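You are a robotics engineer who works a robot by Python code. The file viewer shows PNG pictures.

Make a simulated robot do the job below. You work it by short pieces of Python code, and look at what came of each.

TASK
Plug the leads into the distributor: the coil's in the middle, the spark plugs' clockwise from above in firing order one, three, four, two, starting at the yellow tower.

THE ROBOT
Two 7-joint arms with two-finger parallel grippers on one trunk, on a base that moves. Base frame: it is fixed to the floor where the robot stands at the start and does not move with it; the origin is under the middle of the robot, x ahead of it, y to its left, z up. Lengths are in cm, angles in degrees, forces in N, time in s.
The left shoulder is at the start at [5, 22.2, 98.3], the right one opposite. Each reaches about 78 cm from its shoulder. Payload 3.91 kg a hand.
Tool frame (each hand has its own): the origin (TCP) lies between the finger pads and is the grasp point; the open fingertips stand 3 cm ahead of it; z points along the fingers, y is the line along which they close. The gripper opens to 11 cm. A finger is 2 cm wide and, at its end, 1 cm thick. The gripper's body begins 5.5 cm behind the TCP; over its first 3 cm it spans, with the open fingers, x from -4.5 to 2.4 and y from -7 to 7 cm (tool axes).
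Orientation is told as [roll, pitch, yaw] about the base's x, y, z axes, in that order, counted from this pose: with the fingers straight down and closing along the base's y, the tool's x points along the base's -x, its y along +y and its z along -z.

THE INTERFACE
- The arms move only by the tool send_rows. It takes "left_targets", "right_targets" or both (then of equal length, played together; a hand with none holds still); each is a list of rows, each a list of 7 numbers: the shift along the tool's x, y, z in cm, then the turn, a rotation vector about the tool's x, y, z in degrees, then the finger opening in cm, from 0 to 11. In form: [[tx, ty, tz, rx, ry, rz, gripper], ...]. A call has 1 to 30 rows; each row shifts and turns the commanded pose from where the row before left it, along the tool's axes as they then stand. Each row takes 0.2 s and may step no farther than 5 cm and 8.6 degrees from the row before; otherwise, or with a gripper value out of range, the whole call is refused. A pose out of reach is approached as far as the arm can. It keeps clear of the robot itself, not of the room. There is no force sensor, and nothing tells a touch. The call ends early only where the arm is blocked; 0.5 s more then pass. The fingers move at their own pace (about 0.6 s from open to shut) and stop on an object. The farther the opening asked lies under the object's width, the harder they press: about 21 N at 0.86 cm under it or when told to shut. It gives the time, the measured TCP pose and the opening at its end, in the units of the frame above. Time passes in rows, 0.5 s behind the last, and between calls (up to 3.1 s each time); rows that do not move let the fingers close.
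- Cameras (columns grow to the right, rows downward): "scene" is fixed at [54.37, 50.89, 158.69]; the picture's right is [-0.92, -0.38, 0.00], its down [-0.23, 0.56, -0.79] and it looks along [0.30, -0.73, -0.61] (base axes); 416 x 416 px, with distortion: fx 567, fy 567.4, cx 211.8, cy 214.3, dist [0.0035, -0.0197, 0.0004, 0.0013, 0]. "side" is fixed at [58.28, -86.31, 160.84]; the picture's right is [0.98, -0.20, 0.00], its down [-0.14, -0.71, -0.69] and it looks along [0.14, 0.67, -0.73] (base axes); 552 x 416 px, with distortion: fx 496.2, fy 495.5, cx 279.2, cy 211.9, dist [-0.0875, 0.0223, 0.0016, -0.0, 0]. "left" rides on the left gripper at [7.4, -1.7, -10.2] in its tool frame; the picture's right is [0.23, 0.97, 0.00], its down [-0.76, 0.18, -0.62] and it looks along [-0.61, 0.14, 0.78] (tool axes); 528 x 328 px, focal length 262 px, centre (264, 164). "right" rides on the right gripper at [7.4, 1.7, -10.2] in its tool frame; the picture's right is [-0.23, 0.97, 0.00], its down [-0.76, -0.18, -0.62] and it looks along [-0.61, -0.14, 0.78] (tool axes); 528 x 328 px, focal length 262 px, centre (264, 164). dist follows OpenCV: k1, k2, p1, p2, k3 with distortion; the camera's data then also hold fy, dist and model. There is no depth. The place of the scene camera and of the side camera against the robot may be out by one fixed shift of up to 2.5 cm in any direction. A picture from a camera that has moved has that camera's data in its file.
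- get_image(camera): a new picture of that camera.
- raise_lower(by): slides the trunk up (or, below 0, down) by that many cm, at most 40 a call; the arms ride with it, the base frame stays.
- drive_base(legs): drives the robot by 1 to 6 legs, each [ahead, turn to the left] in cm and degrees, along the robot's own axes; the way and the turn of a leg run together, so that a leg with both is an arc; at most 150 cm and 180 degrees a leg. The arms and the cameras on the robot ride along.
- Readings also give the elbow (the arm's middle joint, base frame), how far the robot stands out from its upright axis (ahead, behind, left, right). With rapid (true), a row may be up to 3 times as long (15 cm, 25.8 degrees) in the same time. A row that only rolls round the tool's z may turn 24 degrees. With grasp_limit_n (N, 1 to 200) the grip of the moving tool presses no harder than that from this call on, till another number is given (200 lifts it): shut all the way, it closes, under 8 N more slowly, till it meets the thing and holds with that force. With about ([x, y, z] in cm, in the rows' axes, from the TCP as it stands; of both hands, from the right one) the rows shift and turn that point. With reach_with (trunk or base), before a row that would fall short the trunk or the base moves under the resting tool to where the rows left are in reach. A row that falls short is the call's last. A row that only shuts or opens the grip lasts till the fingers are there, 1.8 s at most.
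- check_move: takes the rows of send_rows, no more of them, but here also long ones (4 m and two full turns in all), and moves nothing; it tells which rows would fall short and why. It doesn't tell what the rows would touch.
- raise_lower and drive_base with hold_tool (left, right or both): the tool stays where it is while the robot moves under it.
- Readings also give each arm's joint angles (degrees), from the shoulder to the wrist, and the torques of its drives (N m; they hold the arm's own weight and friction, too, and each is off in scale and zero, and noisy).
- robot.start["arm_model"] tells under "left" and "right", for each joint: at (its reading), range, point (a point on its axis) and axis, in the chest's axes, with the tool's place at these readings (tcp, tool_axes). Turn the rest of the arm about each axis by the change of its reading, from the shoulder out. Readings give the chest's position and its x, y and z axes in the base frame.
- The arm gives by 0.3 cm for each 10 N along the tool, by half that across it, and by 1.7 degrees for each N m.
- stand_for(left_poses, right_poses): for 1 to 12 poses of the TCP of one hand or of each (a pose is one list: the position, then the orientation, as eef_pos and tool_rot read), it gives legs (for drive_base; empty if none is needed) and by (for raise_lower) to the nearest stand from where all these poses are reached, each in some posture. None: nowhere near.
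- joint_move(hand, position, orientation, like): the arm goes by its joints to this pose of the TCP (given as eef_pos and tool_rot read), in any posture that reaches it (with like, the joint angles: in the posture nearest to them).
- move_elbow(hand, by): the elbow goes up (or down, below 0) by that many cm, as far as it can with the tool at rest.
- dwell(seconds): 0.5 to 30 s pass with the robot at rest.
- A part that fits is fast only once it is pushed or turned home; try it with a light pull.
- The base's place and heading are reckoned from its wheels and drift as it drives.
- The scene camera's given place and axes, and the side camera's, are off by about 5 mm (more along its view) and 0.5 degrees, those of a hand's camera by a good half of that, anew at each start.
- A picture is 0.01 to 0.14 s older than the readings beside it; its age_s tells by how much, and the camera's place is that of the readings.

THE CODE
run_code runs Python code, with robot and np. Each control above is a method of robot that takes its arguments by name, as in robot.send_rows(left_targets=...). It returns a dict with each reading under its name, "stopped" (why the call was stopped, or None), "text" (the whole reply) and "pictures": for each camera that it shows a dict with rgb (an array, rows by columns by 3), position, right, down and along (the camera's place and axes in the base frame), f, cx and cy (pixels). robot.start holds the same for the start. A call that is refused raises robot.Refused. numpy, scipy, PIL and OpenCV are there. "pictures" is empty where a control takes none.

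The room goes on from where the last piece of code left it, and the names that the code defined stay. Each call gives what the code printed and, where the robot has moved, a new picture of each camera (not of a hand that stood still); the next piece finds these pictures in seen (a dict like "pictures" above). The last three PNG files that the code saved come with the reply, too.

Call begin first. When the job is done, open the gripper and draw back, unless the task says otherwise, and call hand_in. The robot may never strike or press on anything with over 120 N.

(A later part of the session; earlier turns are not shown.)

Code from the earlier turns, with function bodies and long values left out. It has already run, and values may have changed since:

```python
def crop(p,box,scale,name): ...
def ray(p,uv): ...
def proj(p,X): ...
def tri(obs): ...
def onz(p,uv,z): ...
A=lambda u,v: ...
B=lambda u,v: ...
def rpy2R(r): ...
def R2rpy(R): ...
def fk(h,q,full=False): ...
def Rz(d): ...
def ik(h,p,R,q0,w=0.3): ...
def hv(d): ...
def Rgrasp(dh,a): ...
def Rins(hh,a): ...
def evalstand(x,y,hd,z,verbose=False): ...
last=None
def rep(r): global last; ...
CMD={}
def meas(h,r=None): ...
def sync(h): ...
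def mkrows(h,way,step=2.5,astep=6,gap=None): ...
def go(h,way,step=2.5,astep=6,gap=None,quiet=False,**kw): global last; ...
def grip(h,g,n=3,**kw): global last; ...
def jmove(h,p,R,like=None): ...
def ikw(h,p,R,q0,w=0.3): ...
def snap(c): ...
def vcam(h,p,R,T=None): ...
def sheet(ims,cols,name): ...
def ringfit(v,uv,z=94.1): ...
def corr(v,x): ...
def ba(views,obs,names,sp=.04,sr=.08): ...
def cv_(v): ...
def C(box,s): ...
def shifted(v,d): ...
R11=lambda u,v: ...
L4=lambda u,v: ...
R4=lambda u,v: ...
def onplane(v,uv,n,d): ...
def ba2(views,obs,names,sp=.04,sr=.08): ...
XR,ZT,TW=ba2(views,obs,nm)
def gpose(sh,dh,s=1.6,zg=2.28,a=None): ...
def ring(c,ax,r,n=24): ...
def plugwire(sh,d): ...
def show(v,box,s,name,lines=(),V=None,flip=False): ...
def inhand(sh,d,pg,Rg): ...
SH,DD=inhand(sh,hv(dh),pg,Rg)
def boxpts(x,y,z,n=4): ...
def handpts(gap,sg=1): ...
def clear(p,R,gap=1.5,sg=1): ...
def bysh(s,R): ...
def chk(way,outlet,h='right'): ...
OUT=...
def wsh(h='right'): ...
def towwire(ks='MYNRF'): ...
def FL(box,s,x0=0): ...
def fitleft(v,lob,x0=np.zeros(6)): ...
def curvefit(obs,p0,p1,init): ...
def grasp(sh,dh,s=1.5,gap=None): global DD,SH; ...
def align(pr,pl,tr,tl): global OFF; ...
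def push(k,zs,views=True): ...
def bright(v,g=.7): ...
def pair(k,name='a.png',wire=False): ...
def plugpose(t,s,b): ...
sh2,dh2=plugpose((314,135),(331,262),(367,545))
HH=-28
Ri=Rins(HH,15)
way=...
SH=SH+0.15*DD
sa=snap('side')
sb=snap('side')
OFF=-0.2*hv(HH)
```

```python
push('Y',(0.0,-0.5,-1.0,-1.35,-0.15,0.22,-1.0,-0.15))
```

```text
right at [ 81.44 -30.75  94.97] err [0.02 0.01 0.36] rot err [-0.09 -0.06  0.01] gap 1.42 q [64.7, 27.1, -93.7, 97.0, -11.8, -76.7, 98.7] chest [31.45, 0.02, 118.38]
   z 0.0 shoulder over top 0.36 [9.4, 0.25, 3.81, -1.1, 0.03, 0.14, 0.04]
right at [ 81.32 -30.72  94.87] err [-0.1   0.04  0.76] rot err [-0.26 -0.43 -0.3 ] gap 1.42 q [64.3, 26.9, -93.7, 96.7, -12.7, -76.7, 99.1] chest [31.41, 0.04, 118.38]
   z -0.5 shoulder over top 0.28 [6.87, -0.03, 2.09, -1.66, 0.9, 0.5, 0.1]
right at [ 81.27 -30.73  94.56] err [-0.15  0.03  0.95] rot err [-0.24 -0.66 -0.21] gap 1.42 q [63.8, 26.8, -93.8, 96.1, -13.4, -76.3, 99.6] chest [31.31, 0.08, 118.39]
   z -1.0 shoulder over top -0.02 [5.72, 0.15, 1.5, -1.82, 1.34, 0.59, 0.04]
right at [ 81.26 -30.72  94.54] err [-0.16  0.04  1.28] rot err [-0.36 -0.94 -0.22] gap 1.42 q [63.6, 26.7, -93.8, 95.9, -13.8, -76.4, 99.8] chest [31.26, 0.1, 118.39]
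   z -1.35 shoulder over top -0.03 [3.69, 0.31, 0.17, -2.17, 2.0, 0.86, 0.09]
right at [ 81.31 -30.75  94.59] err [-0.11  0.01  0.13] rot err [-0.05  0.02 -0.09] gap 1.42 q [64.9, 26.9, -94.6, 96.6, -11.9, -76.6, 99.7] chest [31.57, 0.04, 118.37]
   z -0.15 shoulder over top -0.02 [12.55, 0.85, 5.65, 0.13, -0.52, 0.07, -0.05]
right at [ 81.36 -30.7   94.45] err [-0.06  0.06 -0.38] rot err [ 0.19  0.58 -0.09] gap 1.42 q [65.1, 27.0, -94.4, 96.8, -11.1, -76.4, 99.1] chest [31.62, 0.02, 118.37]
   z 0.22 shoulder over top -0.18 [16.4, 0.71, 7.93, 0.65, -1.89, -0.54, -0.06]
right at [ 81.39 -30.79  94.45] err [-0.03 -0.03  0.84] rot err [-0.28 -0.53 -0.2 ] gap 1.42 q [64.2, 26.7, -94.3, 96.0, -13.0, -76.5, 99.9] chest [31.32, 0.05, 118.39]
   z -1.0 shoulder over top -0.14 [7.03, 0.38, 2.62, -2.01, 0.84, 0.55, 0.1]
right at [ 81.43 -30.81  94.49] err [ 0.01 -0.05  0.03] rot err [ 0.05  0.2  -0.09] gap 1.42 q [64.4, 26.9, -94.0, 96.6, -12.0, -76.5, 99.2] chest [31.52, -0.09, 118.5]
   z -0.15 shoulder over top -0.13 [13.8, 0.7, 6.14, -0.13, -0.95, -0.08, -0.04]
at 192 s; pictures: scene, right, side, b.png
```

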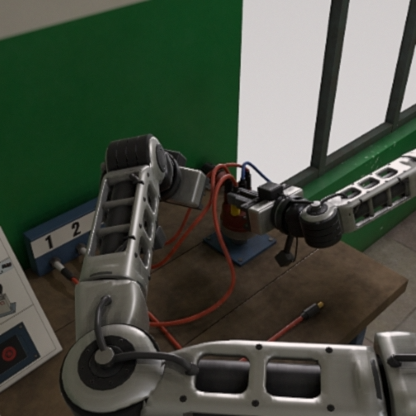

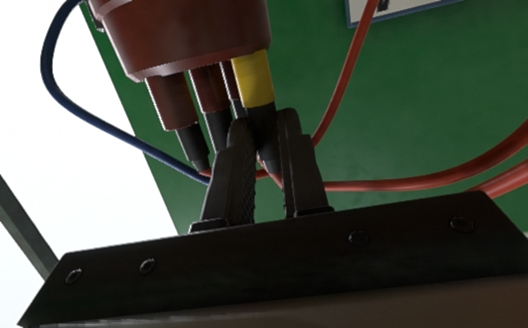

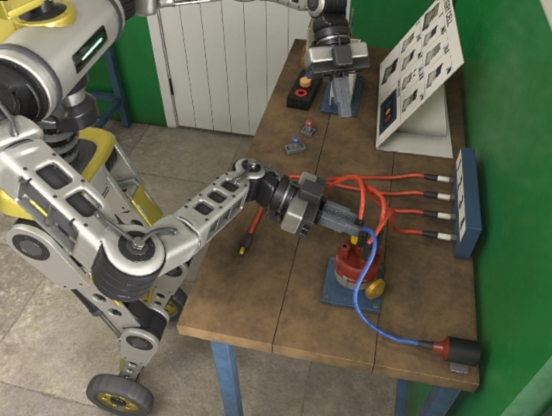

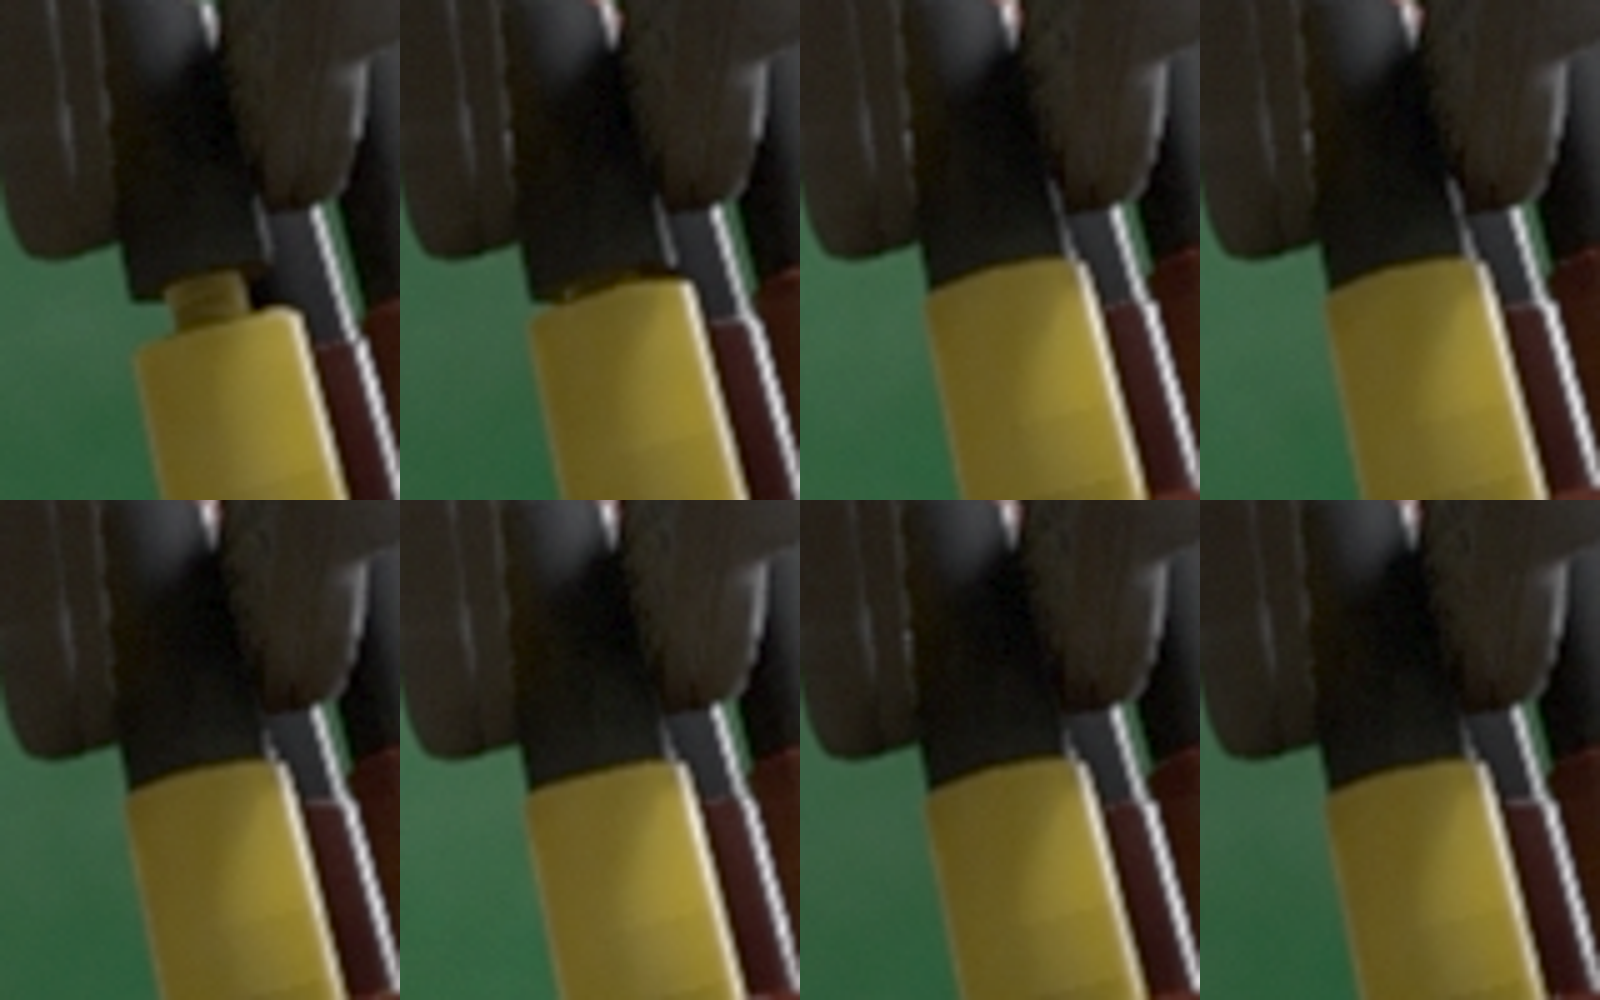

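```python
grip('right',2.0,3)
p,R=CMD['right']
go('right',[(p-3*hv(HH)+[0,0,.3],R),(p-7*hv(HH)+[0,-1,1.5],R)],step=1)
v9=snap('right')
go('left',[(np.array([84,-2,113.]),Rins(-70,52))])
go('right',[(np.array([71,-33,102.]),Rins(0,55))])
v10=snap('right');s3=snap('side');c3=snap('scene')
pg,Rg=gpose(sh2,dh2,1.5)
go('right',[(np.array([66,-27,98.]),Rgrasp(-140,0)),(pg+[0,0,6],Rg),(pg+[0,0,2.5],Rg)],gap=3.2)
v3=snap('right')
show(v3,(190,40,350,200),6,'c.png',plugwire(sh2,hv(dh2)));
sheet([show(bright(v9),(150,0,400,180),3,None,flip=True),show(bright(c3),(110,140,360,390),2,None),show(bright(v10),(150,0,500,180),2,None,flip=True),show(s3,(230,140,478,320),3,None)],2,'a.png')
```

```text
right gap 2.08 None
right at [ 75.4  -28.59  95.72] err [ 0.16 -0.11 -0.24] rot err [ 0.05  0.2  -0.19] gap 2.08 q [62.5, 31.2, -94.9, 112.1, -14.2, -87.8, 97.9] chest [31.56, -0.11, 118.5]
left at [ 83.92  -2.03 113.08] err [-0.08 -0.03  0.08] rot err [-0.36  0.12  0.31] gap 0.01 q [91.5, 58.5, -73.6, 107.7, 94.7, -68.3, 2.8] chest [31.62, 0.01, 118.53]
right at [ 71.07 -33.01 101.79] err [ 0.07 -0.01 -0.21] rot err [ 0.17  0.4  -0.29] gap 2.08 q [85.2, 52.3, -86.6, 116.4, 62.6, -65.9, 47.2] chest [31.45, 0.01, 118.86]
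right at [ 64.7  -19.98  85.61] err [0.03 0.1  0.04] rot err [ 0.09  0.39 -0.21] gap 3.26 q [80.0, 14.8, -106.1, 94.7, 78.5, -87.6, -0.8] chest [31.6, -0.08, 118.57]
at 203 s; pictures: scene, right, left, side, c.png, a.png
```

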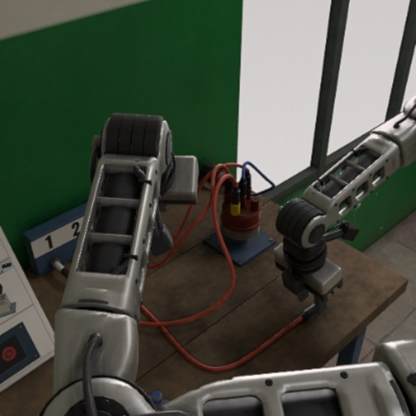

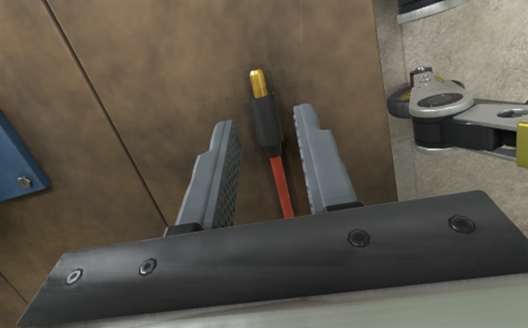

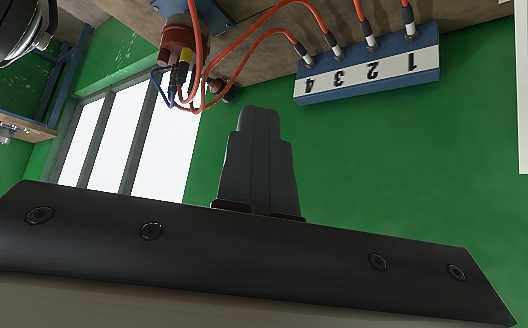

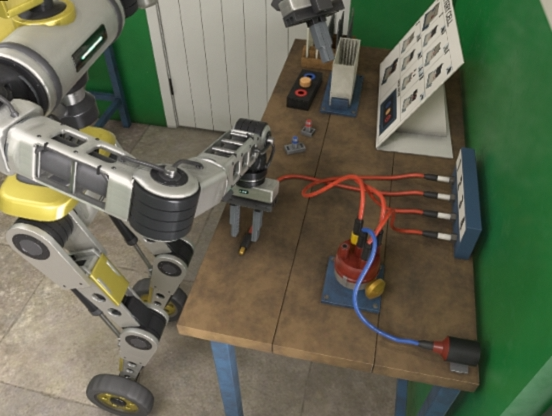

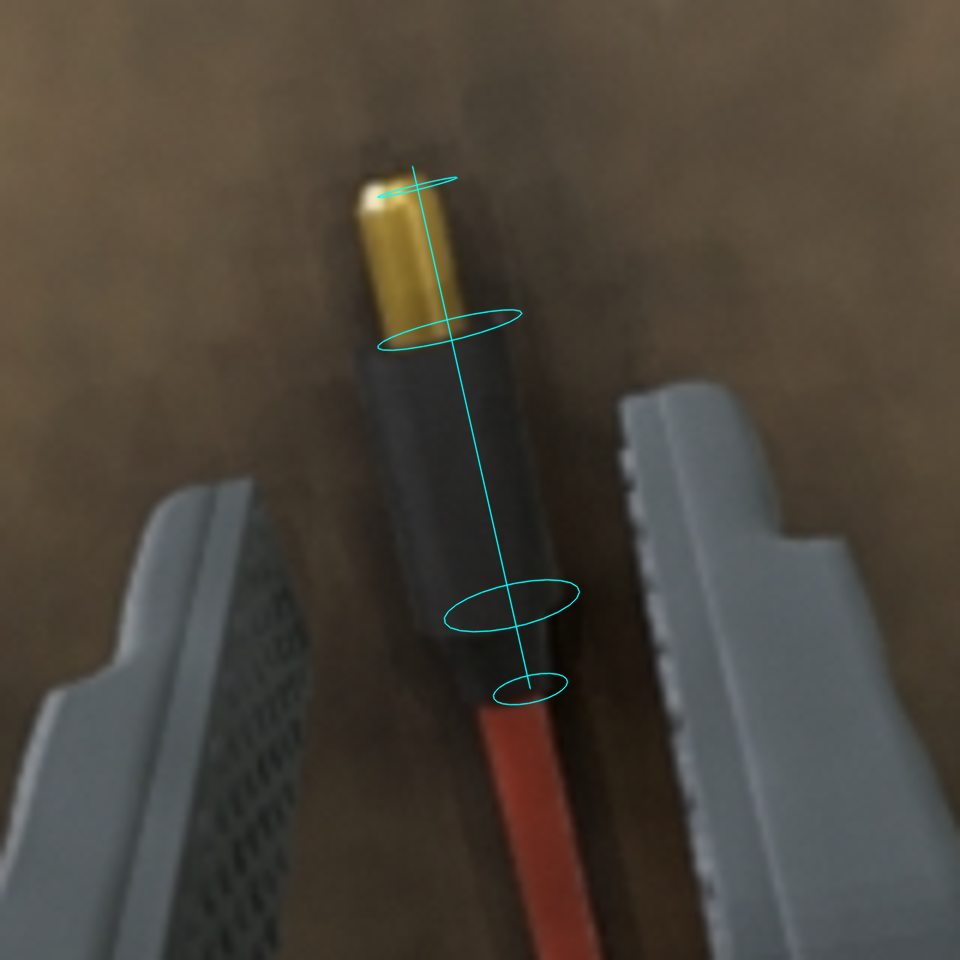

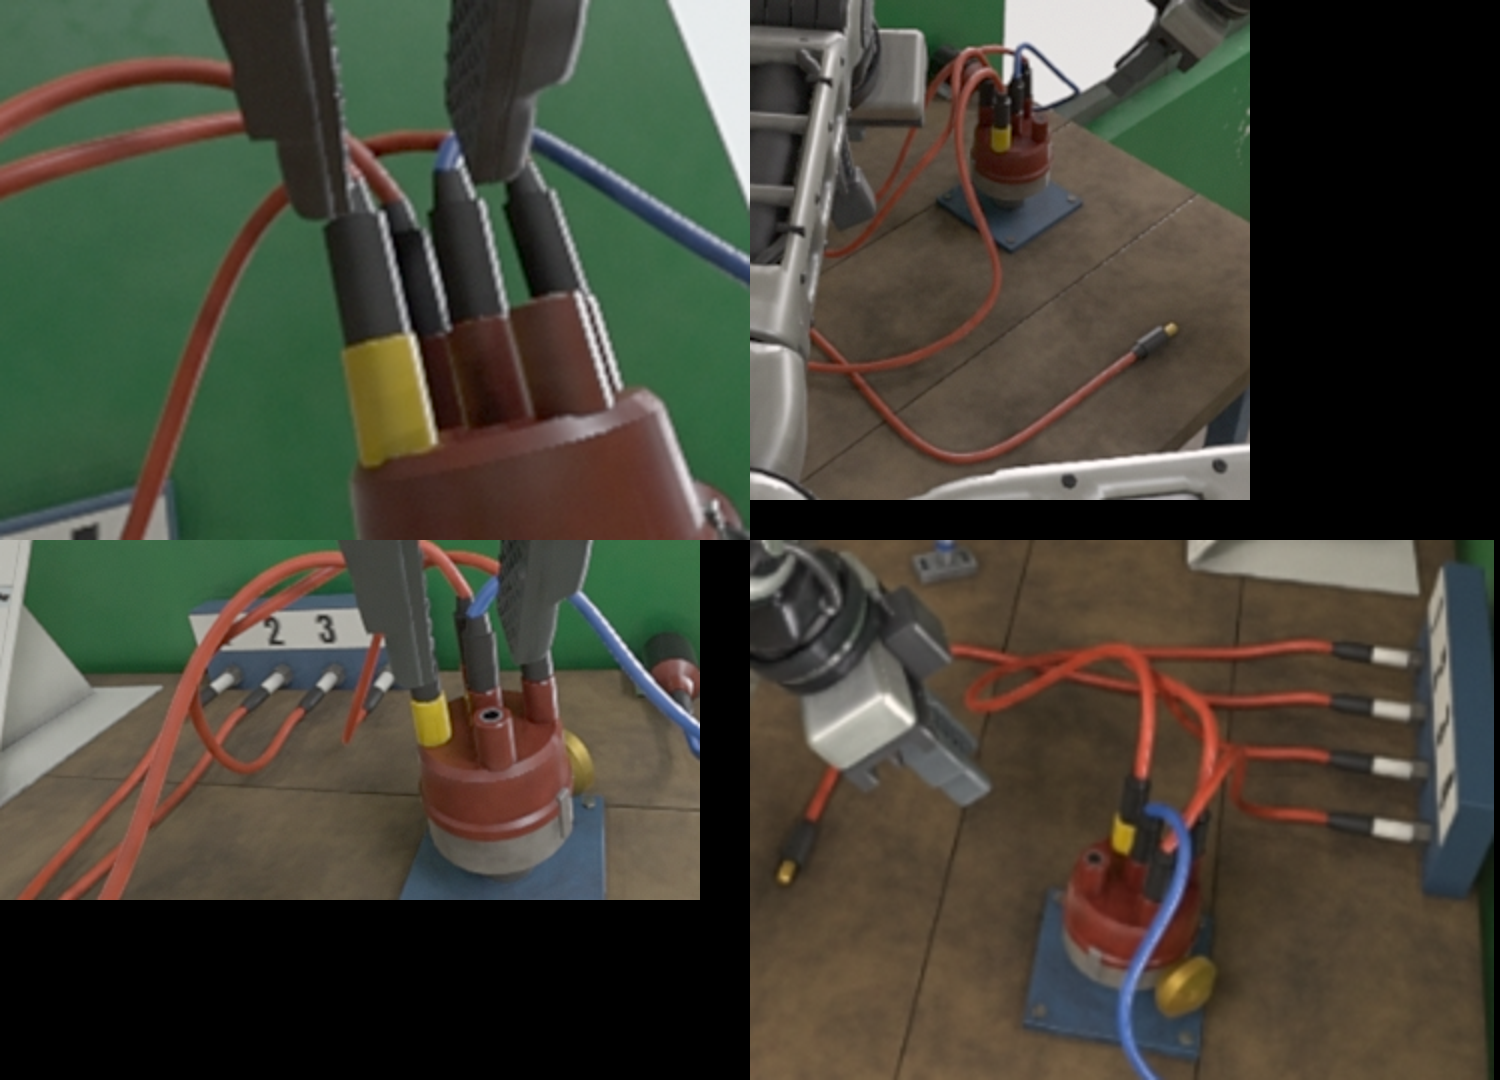

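```python
grasp(sh2-0.12*Rg[:,1],dh2)
HH=0;Ri=Rins(HH,15)
way=[bysh((65,-24,89.5),Rgrasp(-130,5)),bysh((69,-29,93.5),Rins(30,60)),bysh((73,-32.5,95.0),Rins(10,30)),bysh(TW['N']-4*hv(HH)+[0,0,2.4],Ri)]
chk(way,OUT[2])
```

```text
right at [ 64.84 -20.01  83.2 ] err [0.07 0.12 0.13] rot err [ 0.09  0.39 -0.31] gap 3.23 q [77.4, 13.9, -107.4, 92.0, 76.1, -85.5, -1.4] chest [31.58, -0.07, 118.57]
right gap 1.95 None
right gap 1.46 None
right at [ 64.78 -20.04  86.16] err [0.01 0.09 0.09] rot err [-0.04  0.13 -0.33] gap 1.46 q [80.1, 15.1, -105.2, 95.3, 78.3, -88.6, -0.6] chest [31.6, -0.07, 118.56]
[ 64.2 -22.7  85.7] span 39.3 {'fing': (15.8, 5.1), 'body': (11.2, 12.4), 'cam': (17.4, 16.6), 'wrist': (16.6, 20.6)}
[ 64.6 -23.3  87.6] span 39.1 {'fing': (15.0, 7.1), 'body': (10.8, 14.7), 'cam': (17.4, 18.4), 'wrist': (17.0, 23.0)}
[ 65.  -24.   89.5] span 39.0 {'fing': (14.1, 9.1), 'body': (10.6, 17.0), 'cam': (17.8, 20.2), 'wrist': (17.6, 25.4)}
[ 65.9 -25.2  90.4] span 38.5 {'fing': (12.6, 10.2), 'body': (10.1, 18.2), 'cam': (17.8, 20.2), 'wrist': (18.0, 26.6)}
[ 66.9 -26.5  91.4] span 38.3 {'fing': (11.3, 11.2), 'body': (10.4, 18.8), 'cam': (17.9, 19.5), 'wrist': (18.8, 26.6)}
[ 67.9 -27.7  92.4] span 38.3 {'fing': (9.7, 12.3), 'body': (11.2, 19.4), 'cam': (18.1, 18.8), 'wrist': (19.9, 26.4)}
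[ 69.  -29.   93.5] span 38.6 {'fing': (8.4, 13.5), 'body': (12.2, 19.9), 'cam': (18.3, 18.1), 'wrist': (21.0, 26.0)}
[ 70.3 -30.1  93.9] span 38.5 {'fing': (7.3, 14.0), 'body': (13.1, 19.3), 'cam': (18.1, 16.0), 'wrist': (21.8, 24.1)}
[ 71.7 -31.3  94.4] span 38.7 {'fing': (6.6, 14.6), 'body': (13.8, 18.6), 'cam': (17.7, 14.1), 'wrist': (22.4, 22.1)}
[ 73.  -32.5  95. ] span 39.1 {'fing': (6.0, 15.2), 'body': (14.0, 17.8), 'cam': (17.0, 12.3), 'wrist': (22.5, 20.1)}
[ 74.7 -33.5  94.9] span 38.7 {'fing': (4.6, 15.1), 'body': (12.7, 16.1), 'cam': (15.3, 10.4), 'wrist': (21.2, 17.8)}
[ 76.5 -34.6  94.8] span 38.3 {'fing': (3.5, 15.1), 'body': (11.0, 14.6), 'cam': (13.6, 8.7), 'wrist': (19.6, 15.5)}
every row is in reach
at 207 s; pictures: scene, right, side, a.png
```

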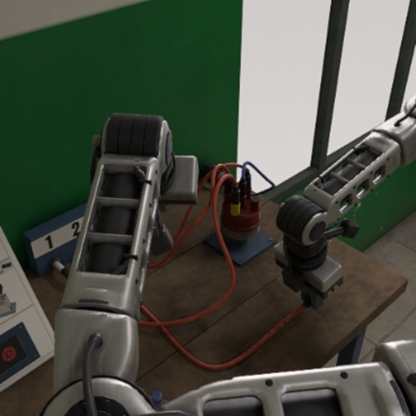

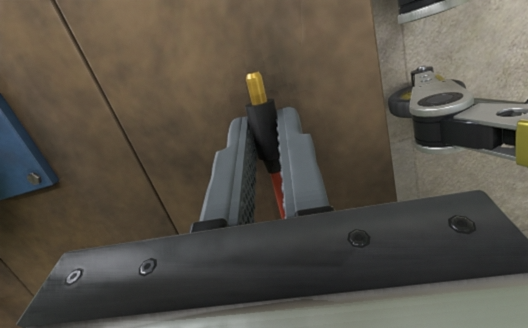

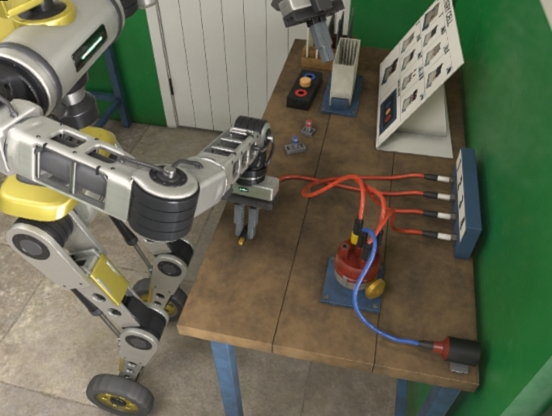

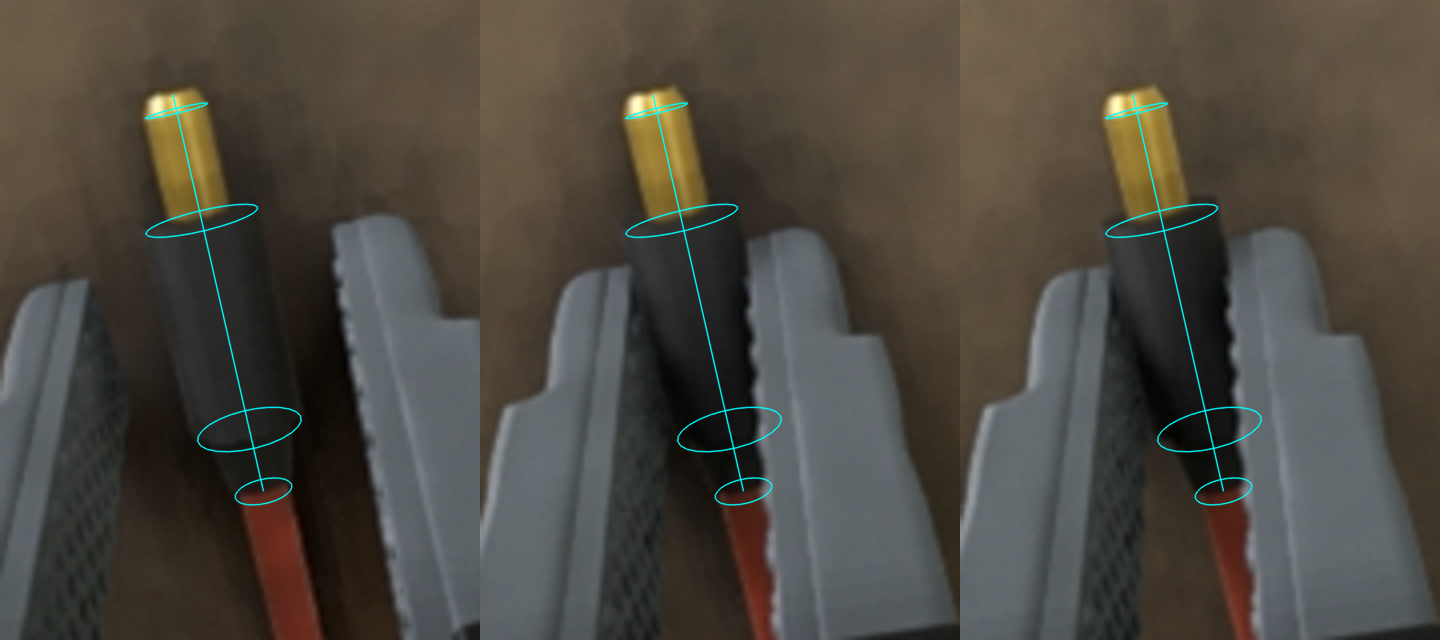

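```python
SH=SH+0.17*DD
go('right',way[:2],step=1.2,astep=4);sa=snap('side');print(last['right_joint torques'])
go('right',way[2:],step=1.2,astep=4);sb=snap('side');print(last['right_joint torques'])
sheet([show(s,(200,110,480,310),3,None) for s in(sa,sb)],2,'b.png')
```

```text
right at [ 68.98 -29.18  96.63] err [ 0.05 -0.14  0.09] rot err [-0.22  0.22 -0.15] gap 1.46 q [78.5, 52.2, -86.8, 113.8, 75.7, -58.2, 11.2] chest [31.66, -0.12, 118.45]
[11.08, 1.16, 6.34, -0.68, -0.07, 0.53, -0.02]
right at [ 74.41 -34.67  96.85] err [ 0.16 -0.1  -0.02] rot err [-0.03  0.2  -0.5 ] gap 1.46 q [40.0, 53.8, -64.3, 114.3, -10.4, -34.6, 74.2] chest [31.56, -0.07, 118.67]
[9.89, 3.34, 5.64, 1.8, -0.47, 0.21, -0.01]
at 215 s; pictures: scene, right, side, b.png
```

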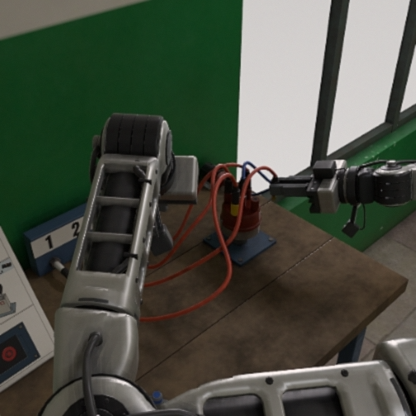

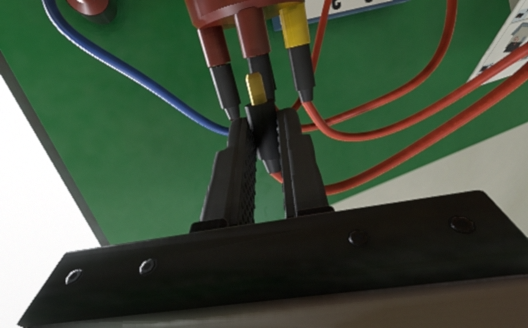

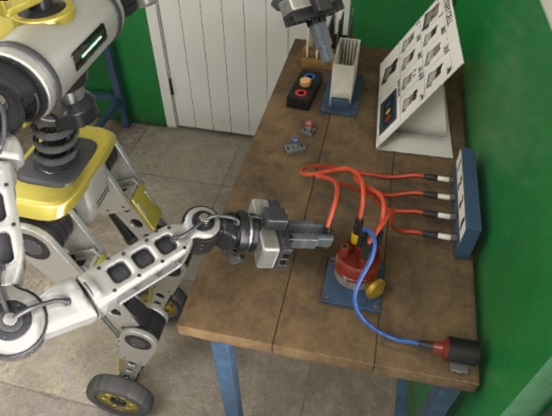

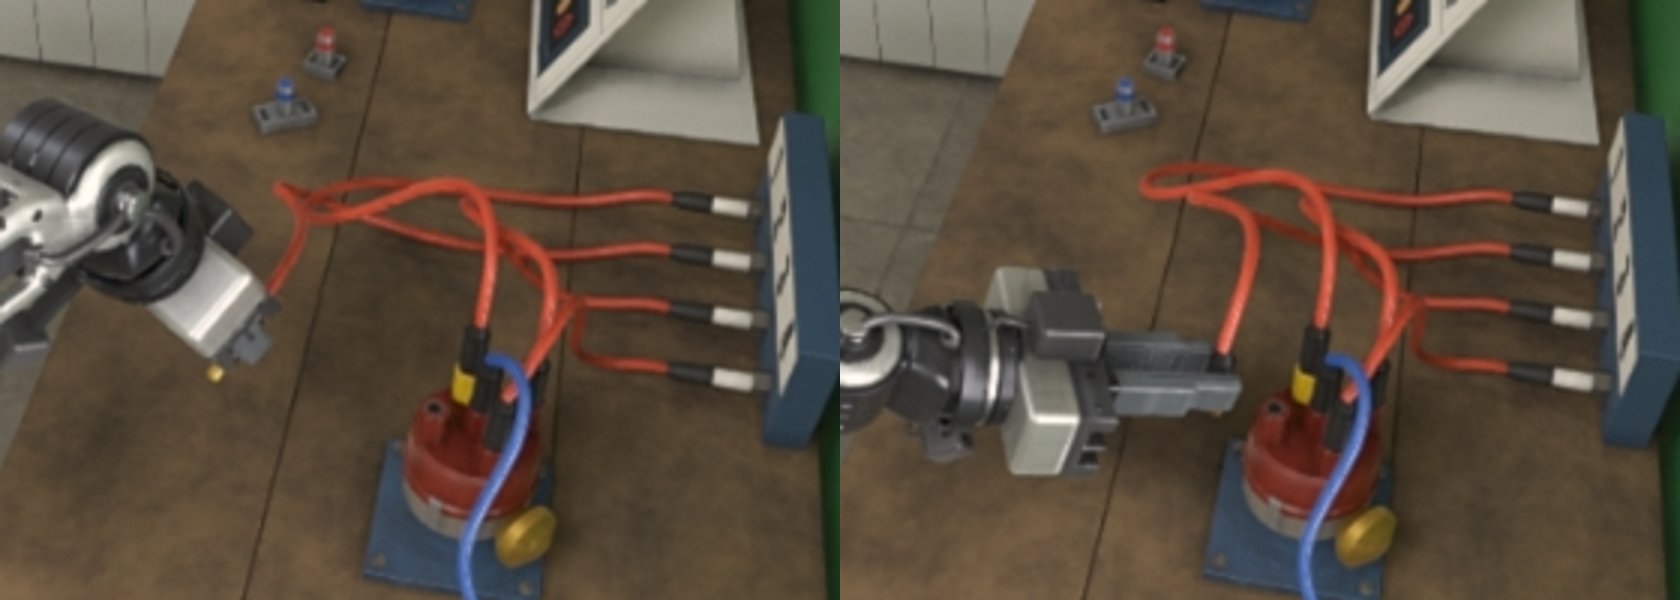

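```python
OFF=-0.2*hv(HH)
go('right',[bysh(TW['N']+OFF+[0,0,1.85],Ri)],step=.5);print(last['right_joint torques'])
go('left',[(np.array([80,-13,106.5]),Rins(-82,46))])
VR,VL,fr,fl=pair('N')
```

```text
right at [ 78.07 -34.61  96.51] err [ 0.02 -0.04  0.02] rot err [-0.05  0.3  -0.39] gap 1.46 q [44.2, 47.9, -65.6, 106.3, -7.1, -32.8, 70.9] chest [31.56, -0.07, 118.67]
[10.8, 2.72, 6.05, 1.82, -0.54, 0.39, 0.04]
left at [ 79.94 -13.06 106.39] err [-0.06 -0.06 -0.11] rot err [-0.08 -0.16 -0.06] gap 0.01 q [80.1, 44.4, -76.5, 106.6, 83.9, -54.1, 1.5] chest [31.46, -0.07, 119.51]
at 219 s; pictures: scene, right, left, side, a.png
```

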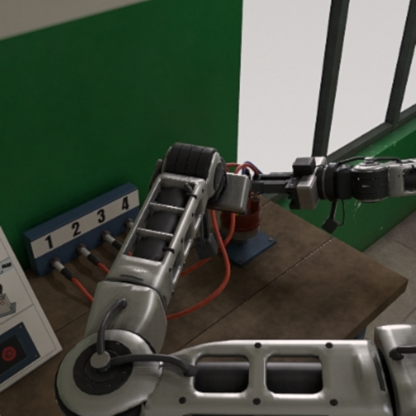

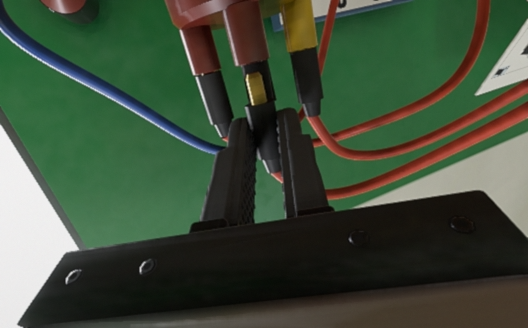

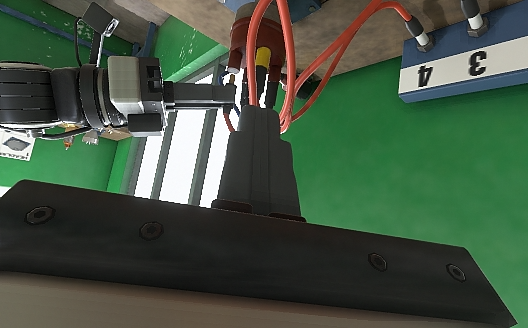

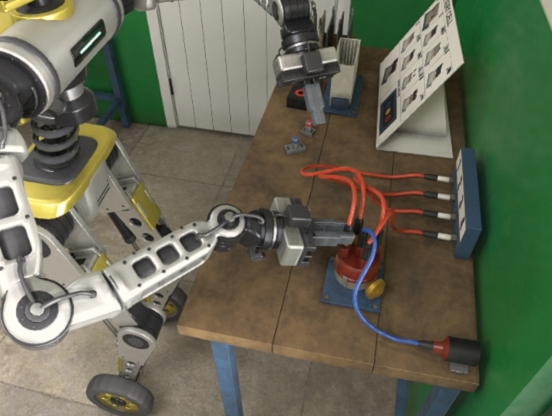

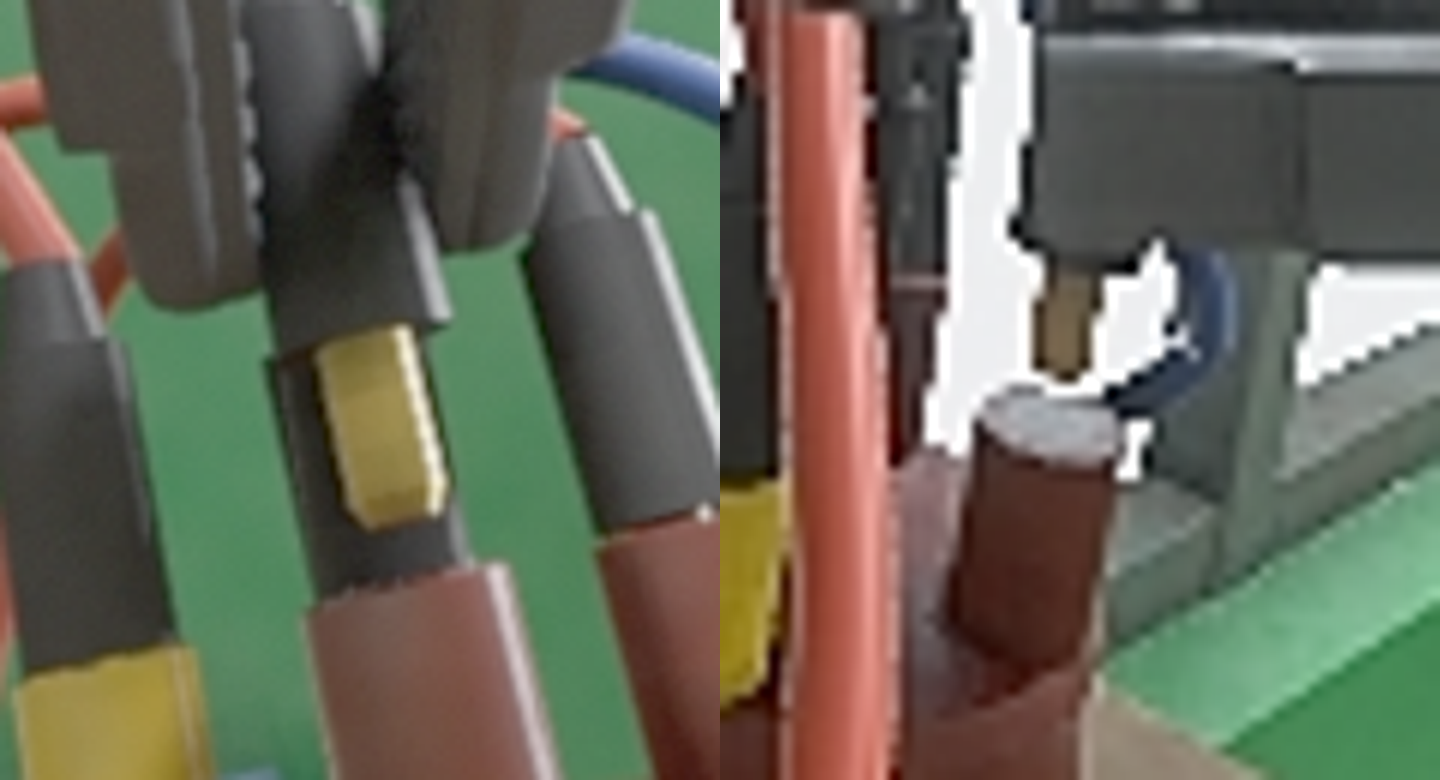

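```python
OFF=OFF+0.07*Ri[:,1]
push('N',(1.5,1.1,0.5))
VR,VL,fr,fl=pair('N')
```

```text
right at [ 78.15 -34.41  96.06] err [ 0.1   0.09 -0.08] rot err [-0.05  0.3  -0.09] gap 1.46 q [42.4, 47.0, -65.0, 104.9, -9.5, -31.5, 71.8] chest [31.46, -0.09, 119.51]
   z 1.5 shoulder over top 1.41 [10.47, 2.15, 6.1, 1.98, -0.56, 0.27, 0.04]
right at [ 78.1  -34.53  95.82] err [ 0.05 -0.03  0.08] rot err [-0.08  0.2  -0.29] gap 1.46 q [41.7, 46.7, -64.6, 104.6, -10.4, -31.4, 72.1] chest [31.43, -0.08, 119.52]
   z 1.1 shoulder over top 1.17 [9.42, 2.17, 5.16, 1.16, -0.37, 0.26, 0.04]
right at [ 77.95 -34.49  95.31] err [-0.1   0.01  0.17] rot err [-0.1   0.2  -0.29] gap 1.46 q [40.6, 46.3, -64.2, 104.0, -11.6, -31.0, 72.5] chest [31.43, -0.09, 119.51]
   z 0.5 shoulder over top 0.66 [9.22, 1.94, 4.57, 1.62, -0.13, 0.37, 0.07]
at 222 s; pictures: scene, right, side, b.png, a.png
```

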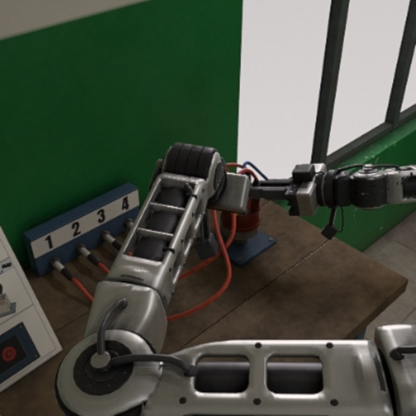

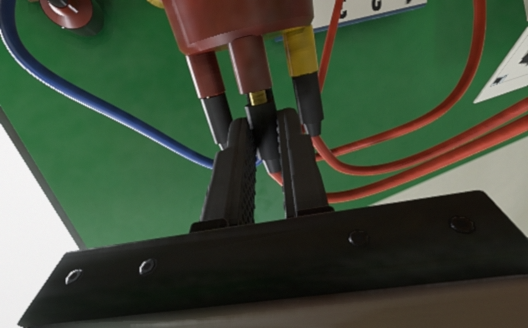

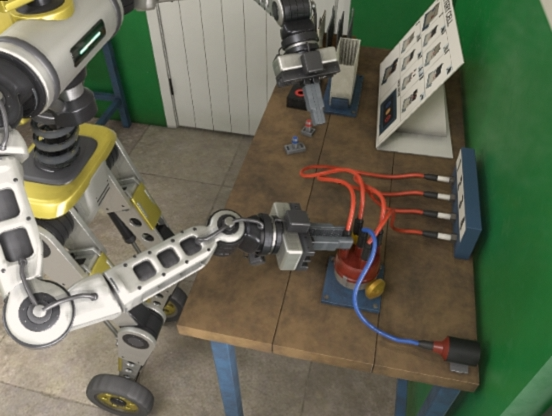

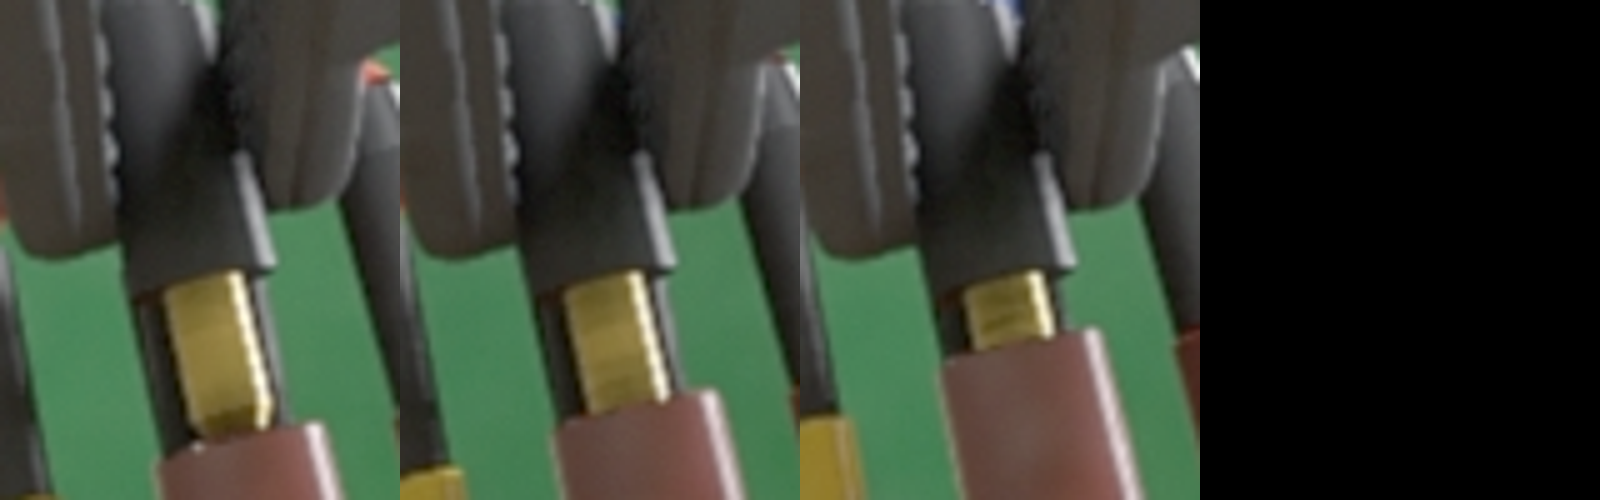

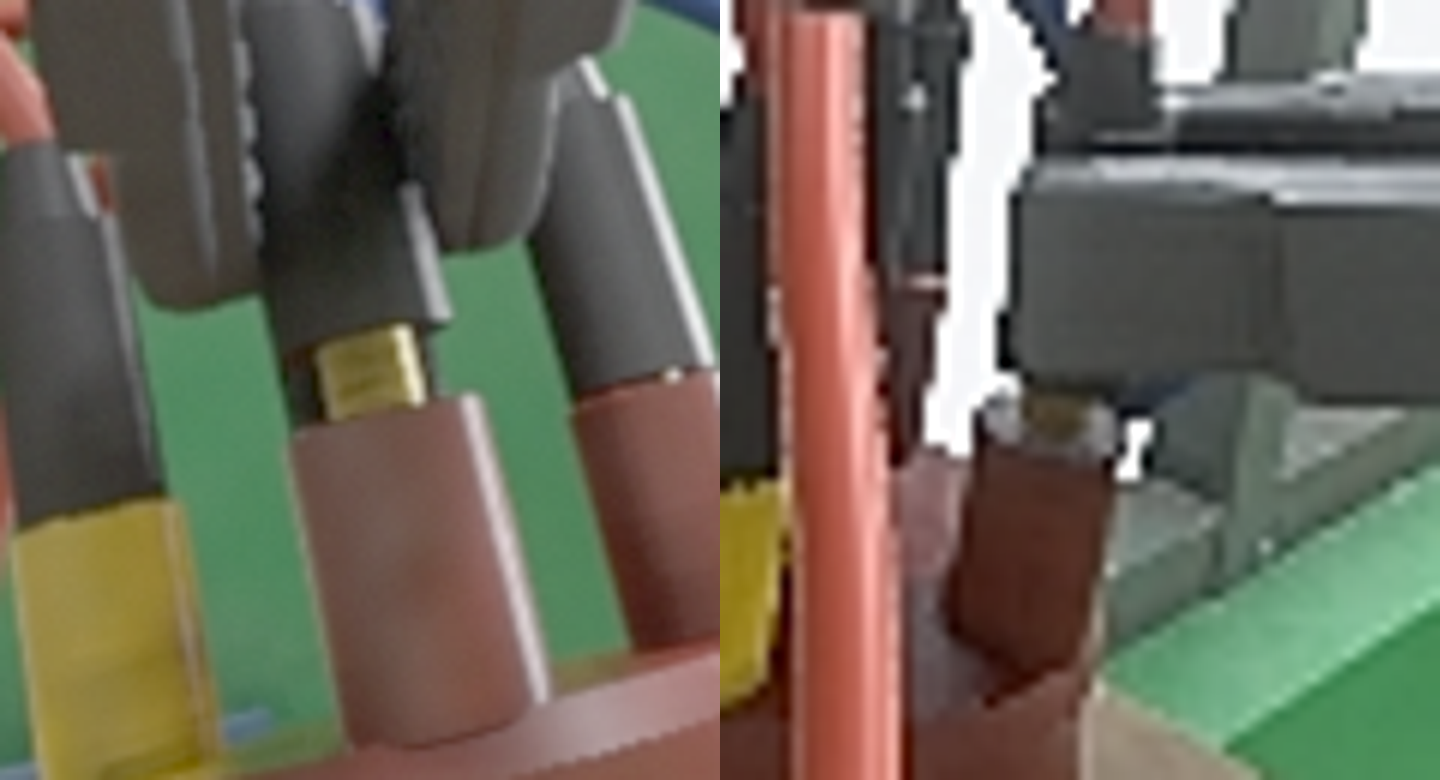

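```python
push('N',(0.0,-0.5,-1.0,-1.35,-0.15,0.25,-1.0,-0.12))
```

```text
right at [ 78.02 -34.65  95.08] err [-0.03 -0.15  0.44] rot err [-0.13 -0.1  -0.18] gap 1.46 q [40.0, 46.1, -63.7, 103.6, -12.4, -30.3, 72.7] chest [31.43, 0.0, 119.55]
   z 0.0 shoulder over top 0.44 [7.36, 1.86, 3.5, -0.03, 0.03, 0.14, 0.08]
right at [ 78.   -34.54  94.95] err [-0.05 -0.04  0.81] rot err [-0.23 -0.6  -0.27] gap 1.46 q [39.2, 45.8, -63.1, 103.2, -13.6, -29.8, 73.1] chest [31.39, 0.02, 119.55]
   z -0.5 shoulder over top 0.33 [4.81, 2.04, 1.3, -1.22, 0.48, -0.08, 0.11]
right at [ 78.03 -34.6   94.56] err [-0.02 -0.1   0.92] rot err [-0.2  -0.5  -0.37] gap 1.46 q [38.5, 45.4, -62.7, 102.7, -14.4, -29.4, 73.4] chest [31.39, 0.03, 119.55]
   z -1.0 shoulder over top -0.06 [4.39, 2.22, 1.11, -1.67, 0.52, -0.19, 0.02]
right at [ 78.01 -34.6   94.54] err [-0.04 -0.1   1.25] rot err [-0.2  -0.9  -0.27] gap 1.46 q [38.0, 45.2, -62.3, 102.4, -15.2, -29.1, 73.7] chest [31.35, 0.04, 119.52]
   z -1.35 shoulder over top -0.07 [1.51, 2.16, -1.07, -3.02, 0.95, -0.4, 0.04]
right at [ 78.06 -34.61  94.58] err [ 0.01 -0.11  0.09] rot err [-0.08  0.   -0.39] gap 1.46 q [39.0, 45.6, -63.0, 103.1, -13.1, -30.0, 72.7] chest [31.58, -0.02, 119.43]
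   z -0.15 shoulder over top -0.06 [9.38, 2.69, 4.13, 2.14, -0.12, 0.28, 0.01]
right at [ 78.12 -34.59  94.46] err [ 0.07 -0.09 -0.43] rot err [ 0.11  0.7  -0.31] gap 1.46 q [40.0, 46.0, -63.8, 103.4, -11.3, -30.4, 72.0] chest [31.44, -0.06, 119.54]
   z 0.25 shoulder over top -0.21 [14.48, 2.43, 8.67, 4.23, -1.01, 0.76, 0.11]
right at [ 77.97 -34.54  94.55] err [-0.08 -0.04  0.91] rot err [-0.  -0.6 -0.1] gap 1.46 q [38.1, 45.3, -62.1, 102.6, -14.2, -29.0, 72.9] chest [31.37, -0.08, 119.48]
   z -1.0 shoulder over top -0.07 [6.94, 1.97, 3.09, -0.92, 0.08, -0.14, 0.05]
right at [ 78.01 -34.54  94.59] err [-0.04 -0.04  0.07] rot err [ 0.13  0.2  -0.32] gap 1.46 q [39.0, 45.7, -62.9, 103.2, -12.2, -29.9, 72.1] chest [31.61, -0.04, 119.53]
   z -0.12 shoulder over top -0.06 [13.15, 2.32, 6.96, 3.26, -0.74, 0.58, 0.01]
at 230 s; pictures: scene, right, side, b.png
```

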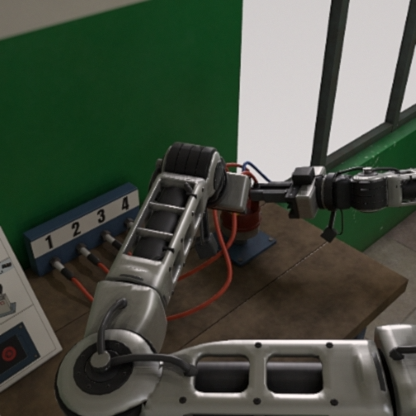

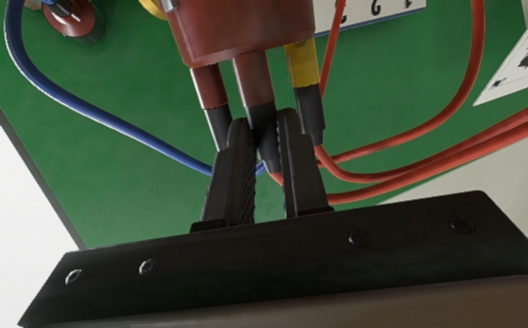

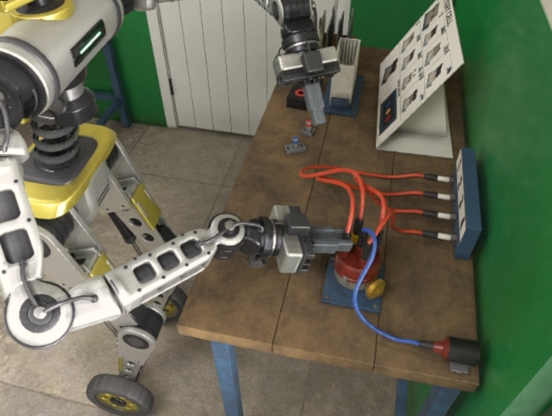

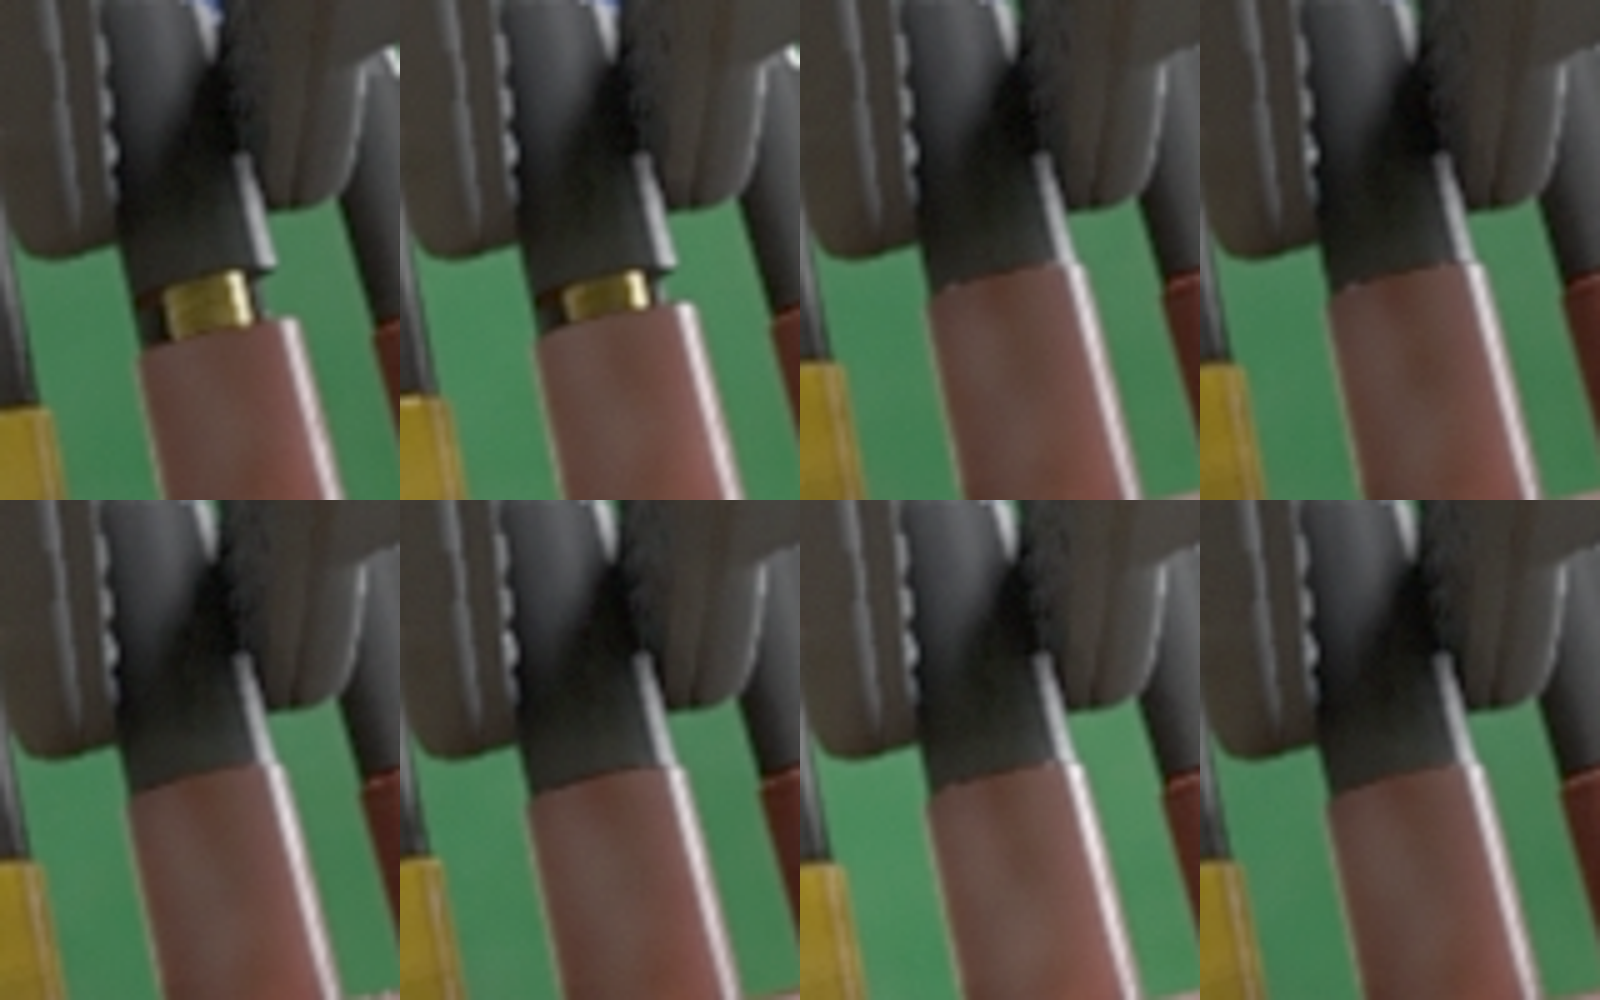

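```python
grip('right',2.6,3)
p,R=CMD['right']
go('right',[(p-4*hv(HH)+[0,0,.3],R)],step=1)
go('left',[(np.array([78,0,114.]),Rins(-62,55))])
ims=[];insp=[]
for hh in (-14,4,24):
    R=Rins(hh,15);cam=TW['M']-19*hv(hh)+[0,0,.1]
    p=cam-R@np.array([7.36,1.69,-10.26])
    go('right',[(p,R)],step=1.2,astep=4,gap=6);v=snap('right');insp.append(v)
    c=proj(cv_(v),TW['M']+[0,0,1.5])[0].round().astype(int)
    ims.append(show(bright(v,.65),(int(c[0]-70),int(c[1]-55),int(c[0]+70),int(c[1]+65)),7,'abc'[len(ims)]+'.png',flip=True))
```

```text
right gap 2.55 None
right at [ 74.19 -34.56  94.95] err [ 0.14 -0.06  0.13] rot err [ 0.13  0.3  -0.32] gap 2.55 q [34.7, 52.2, -60.8, 112.7, -13.0, -32.6, 73.3] chest [31.57, -0.04, 118.73]
left at [ 77.93   0.16 114.07] err [-0.07  0.16  0.07] rot err [-0.35 -0.19  0.3 ] gap 0.01 q [92.4, 62.9, -69.4, 123.1, 90.2, -75.5, 22.7] chest [31.55, -0.02, 118.73]
right at [ 76.08 -34.69  96.96] err [ 0.13 -0.02  0.03] rot err [ 0.33  0.22 -0.13] gap 5.95 q [36.3, 43.2, -58.7, 113.1, -14.1, -52.8, 72.1] chest [31.56, -0.04, 118.73]
right at [ 76.35 -37.03  96.85] err [ 0.07 -0.07 -0.08] rot err [ 0.24  0.32 -0.13] gap 5.95 q [42.7, 54.1, -63.2, 106.9, -1.7, -23.6, 67.2] chest [31.57, -0.02, 118.78]
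right at [ 77.5  -39.29  96.89] err [ 0.04 -0.05 -0.04] rot err [0.22 0.21 0.06] gap 5.95 q [67.8, 56.9, -91.3, 89.7, 9.7, 11.8, 64.6] chest [31.58, -0.01, 118.78]
at 238 s; pictures: scene, right, left, side, a.png, b.png, c.png
```

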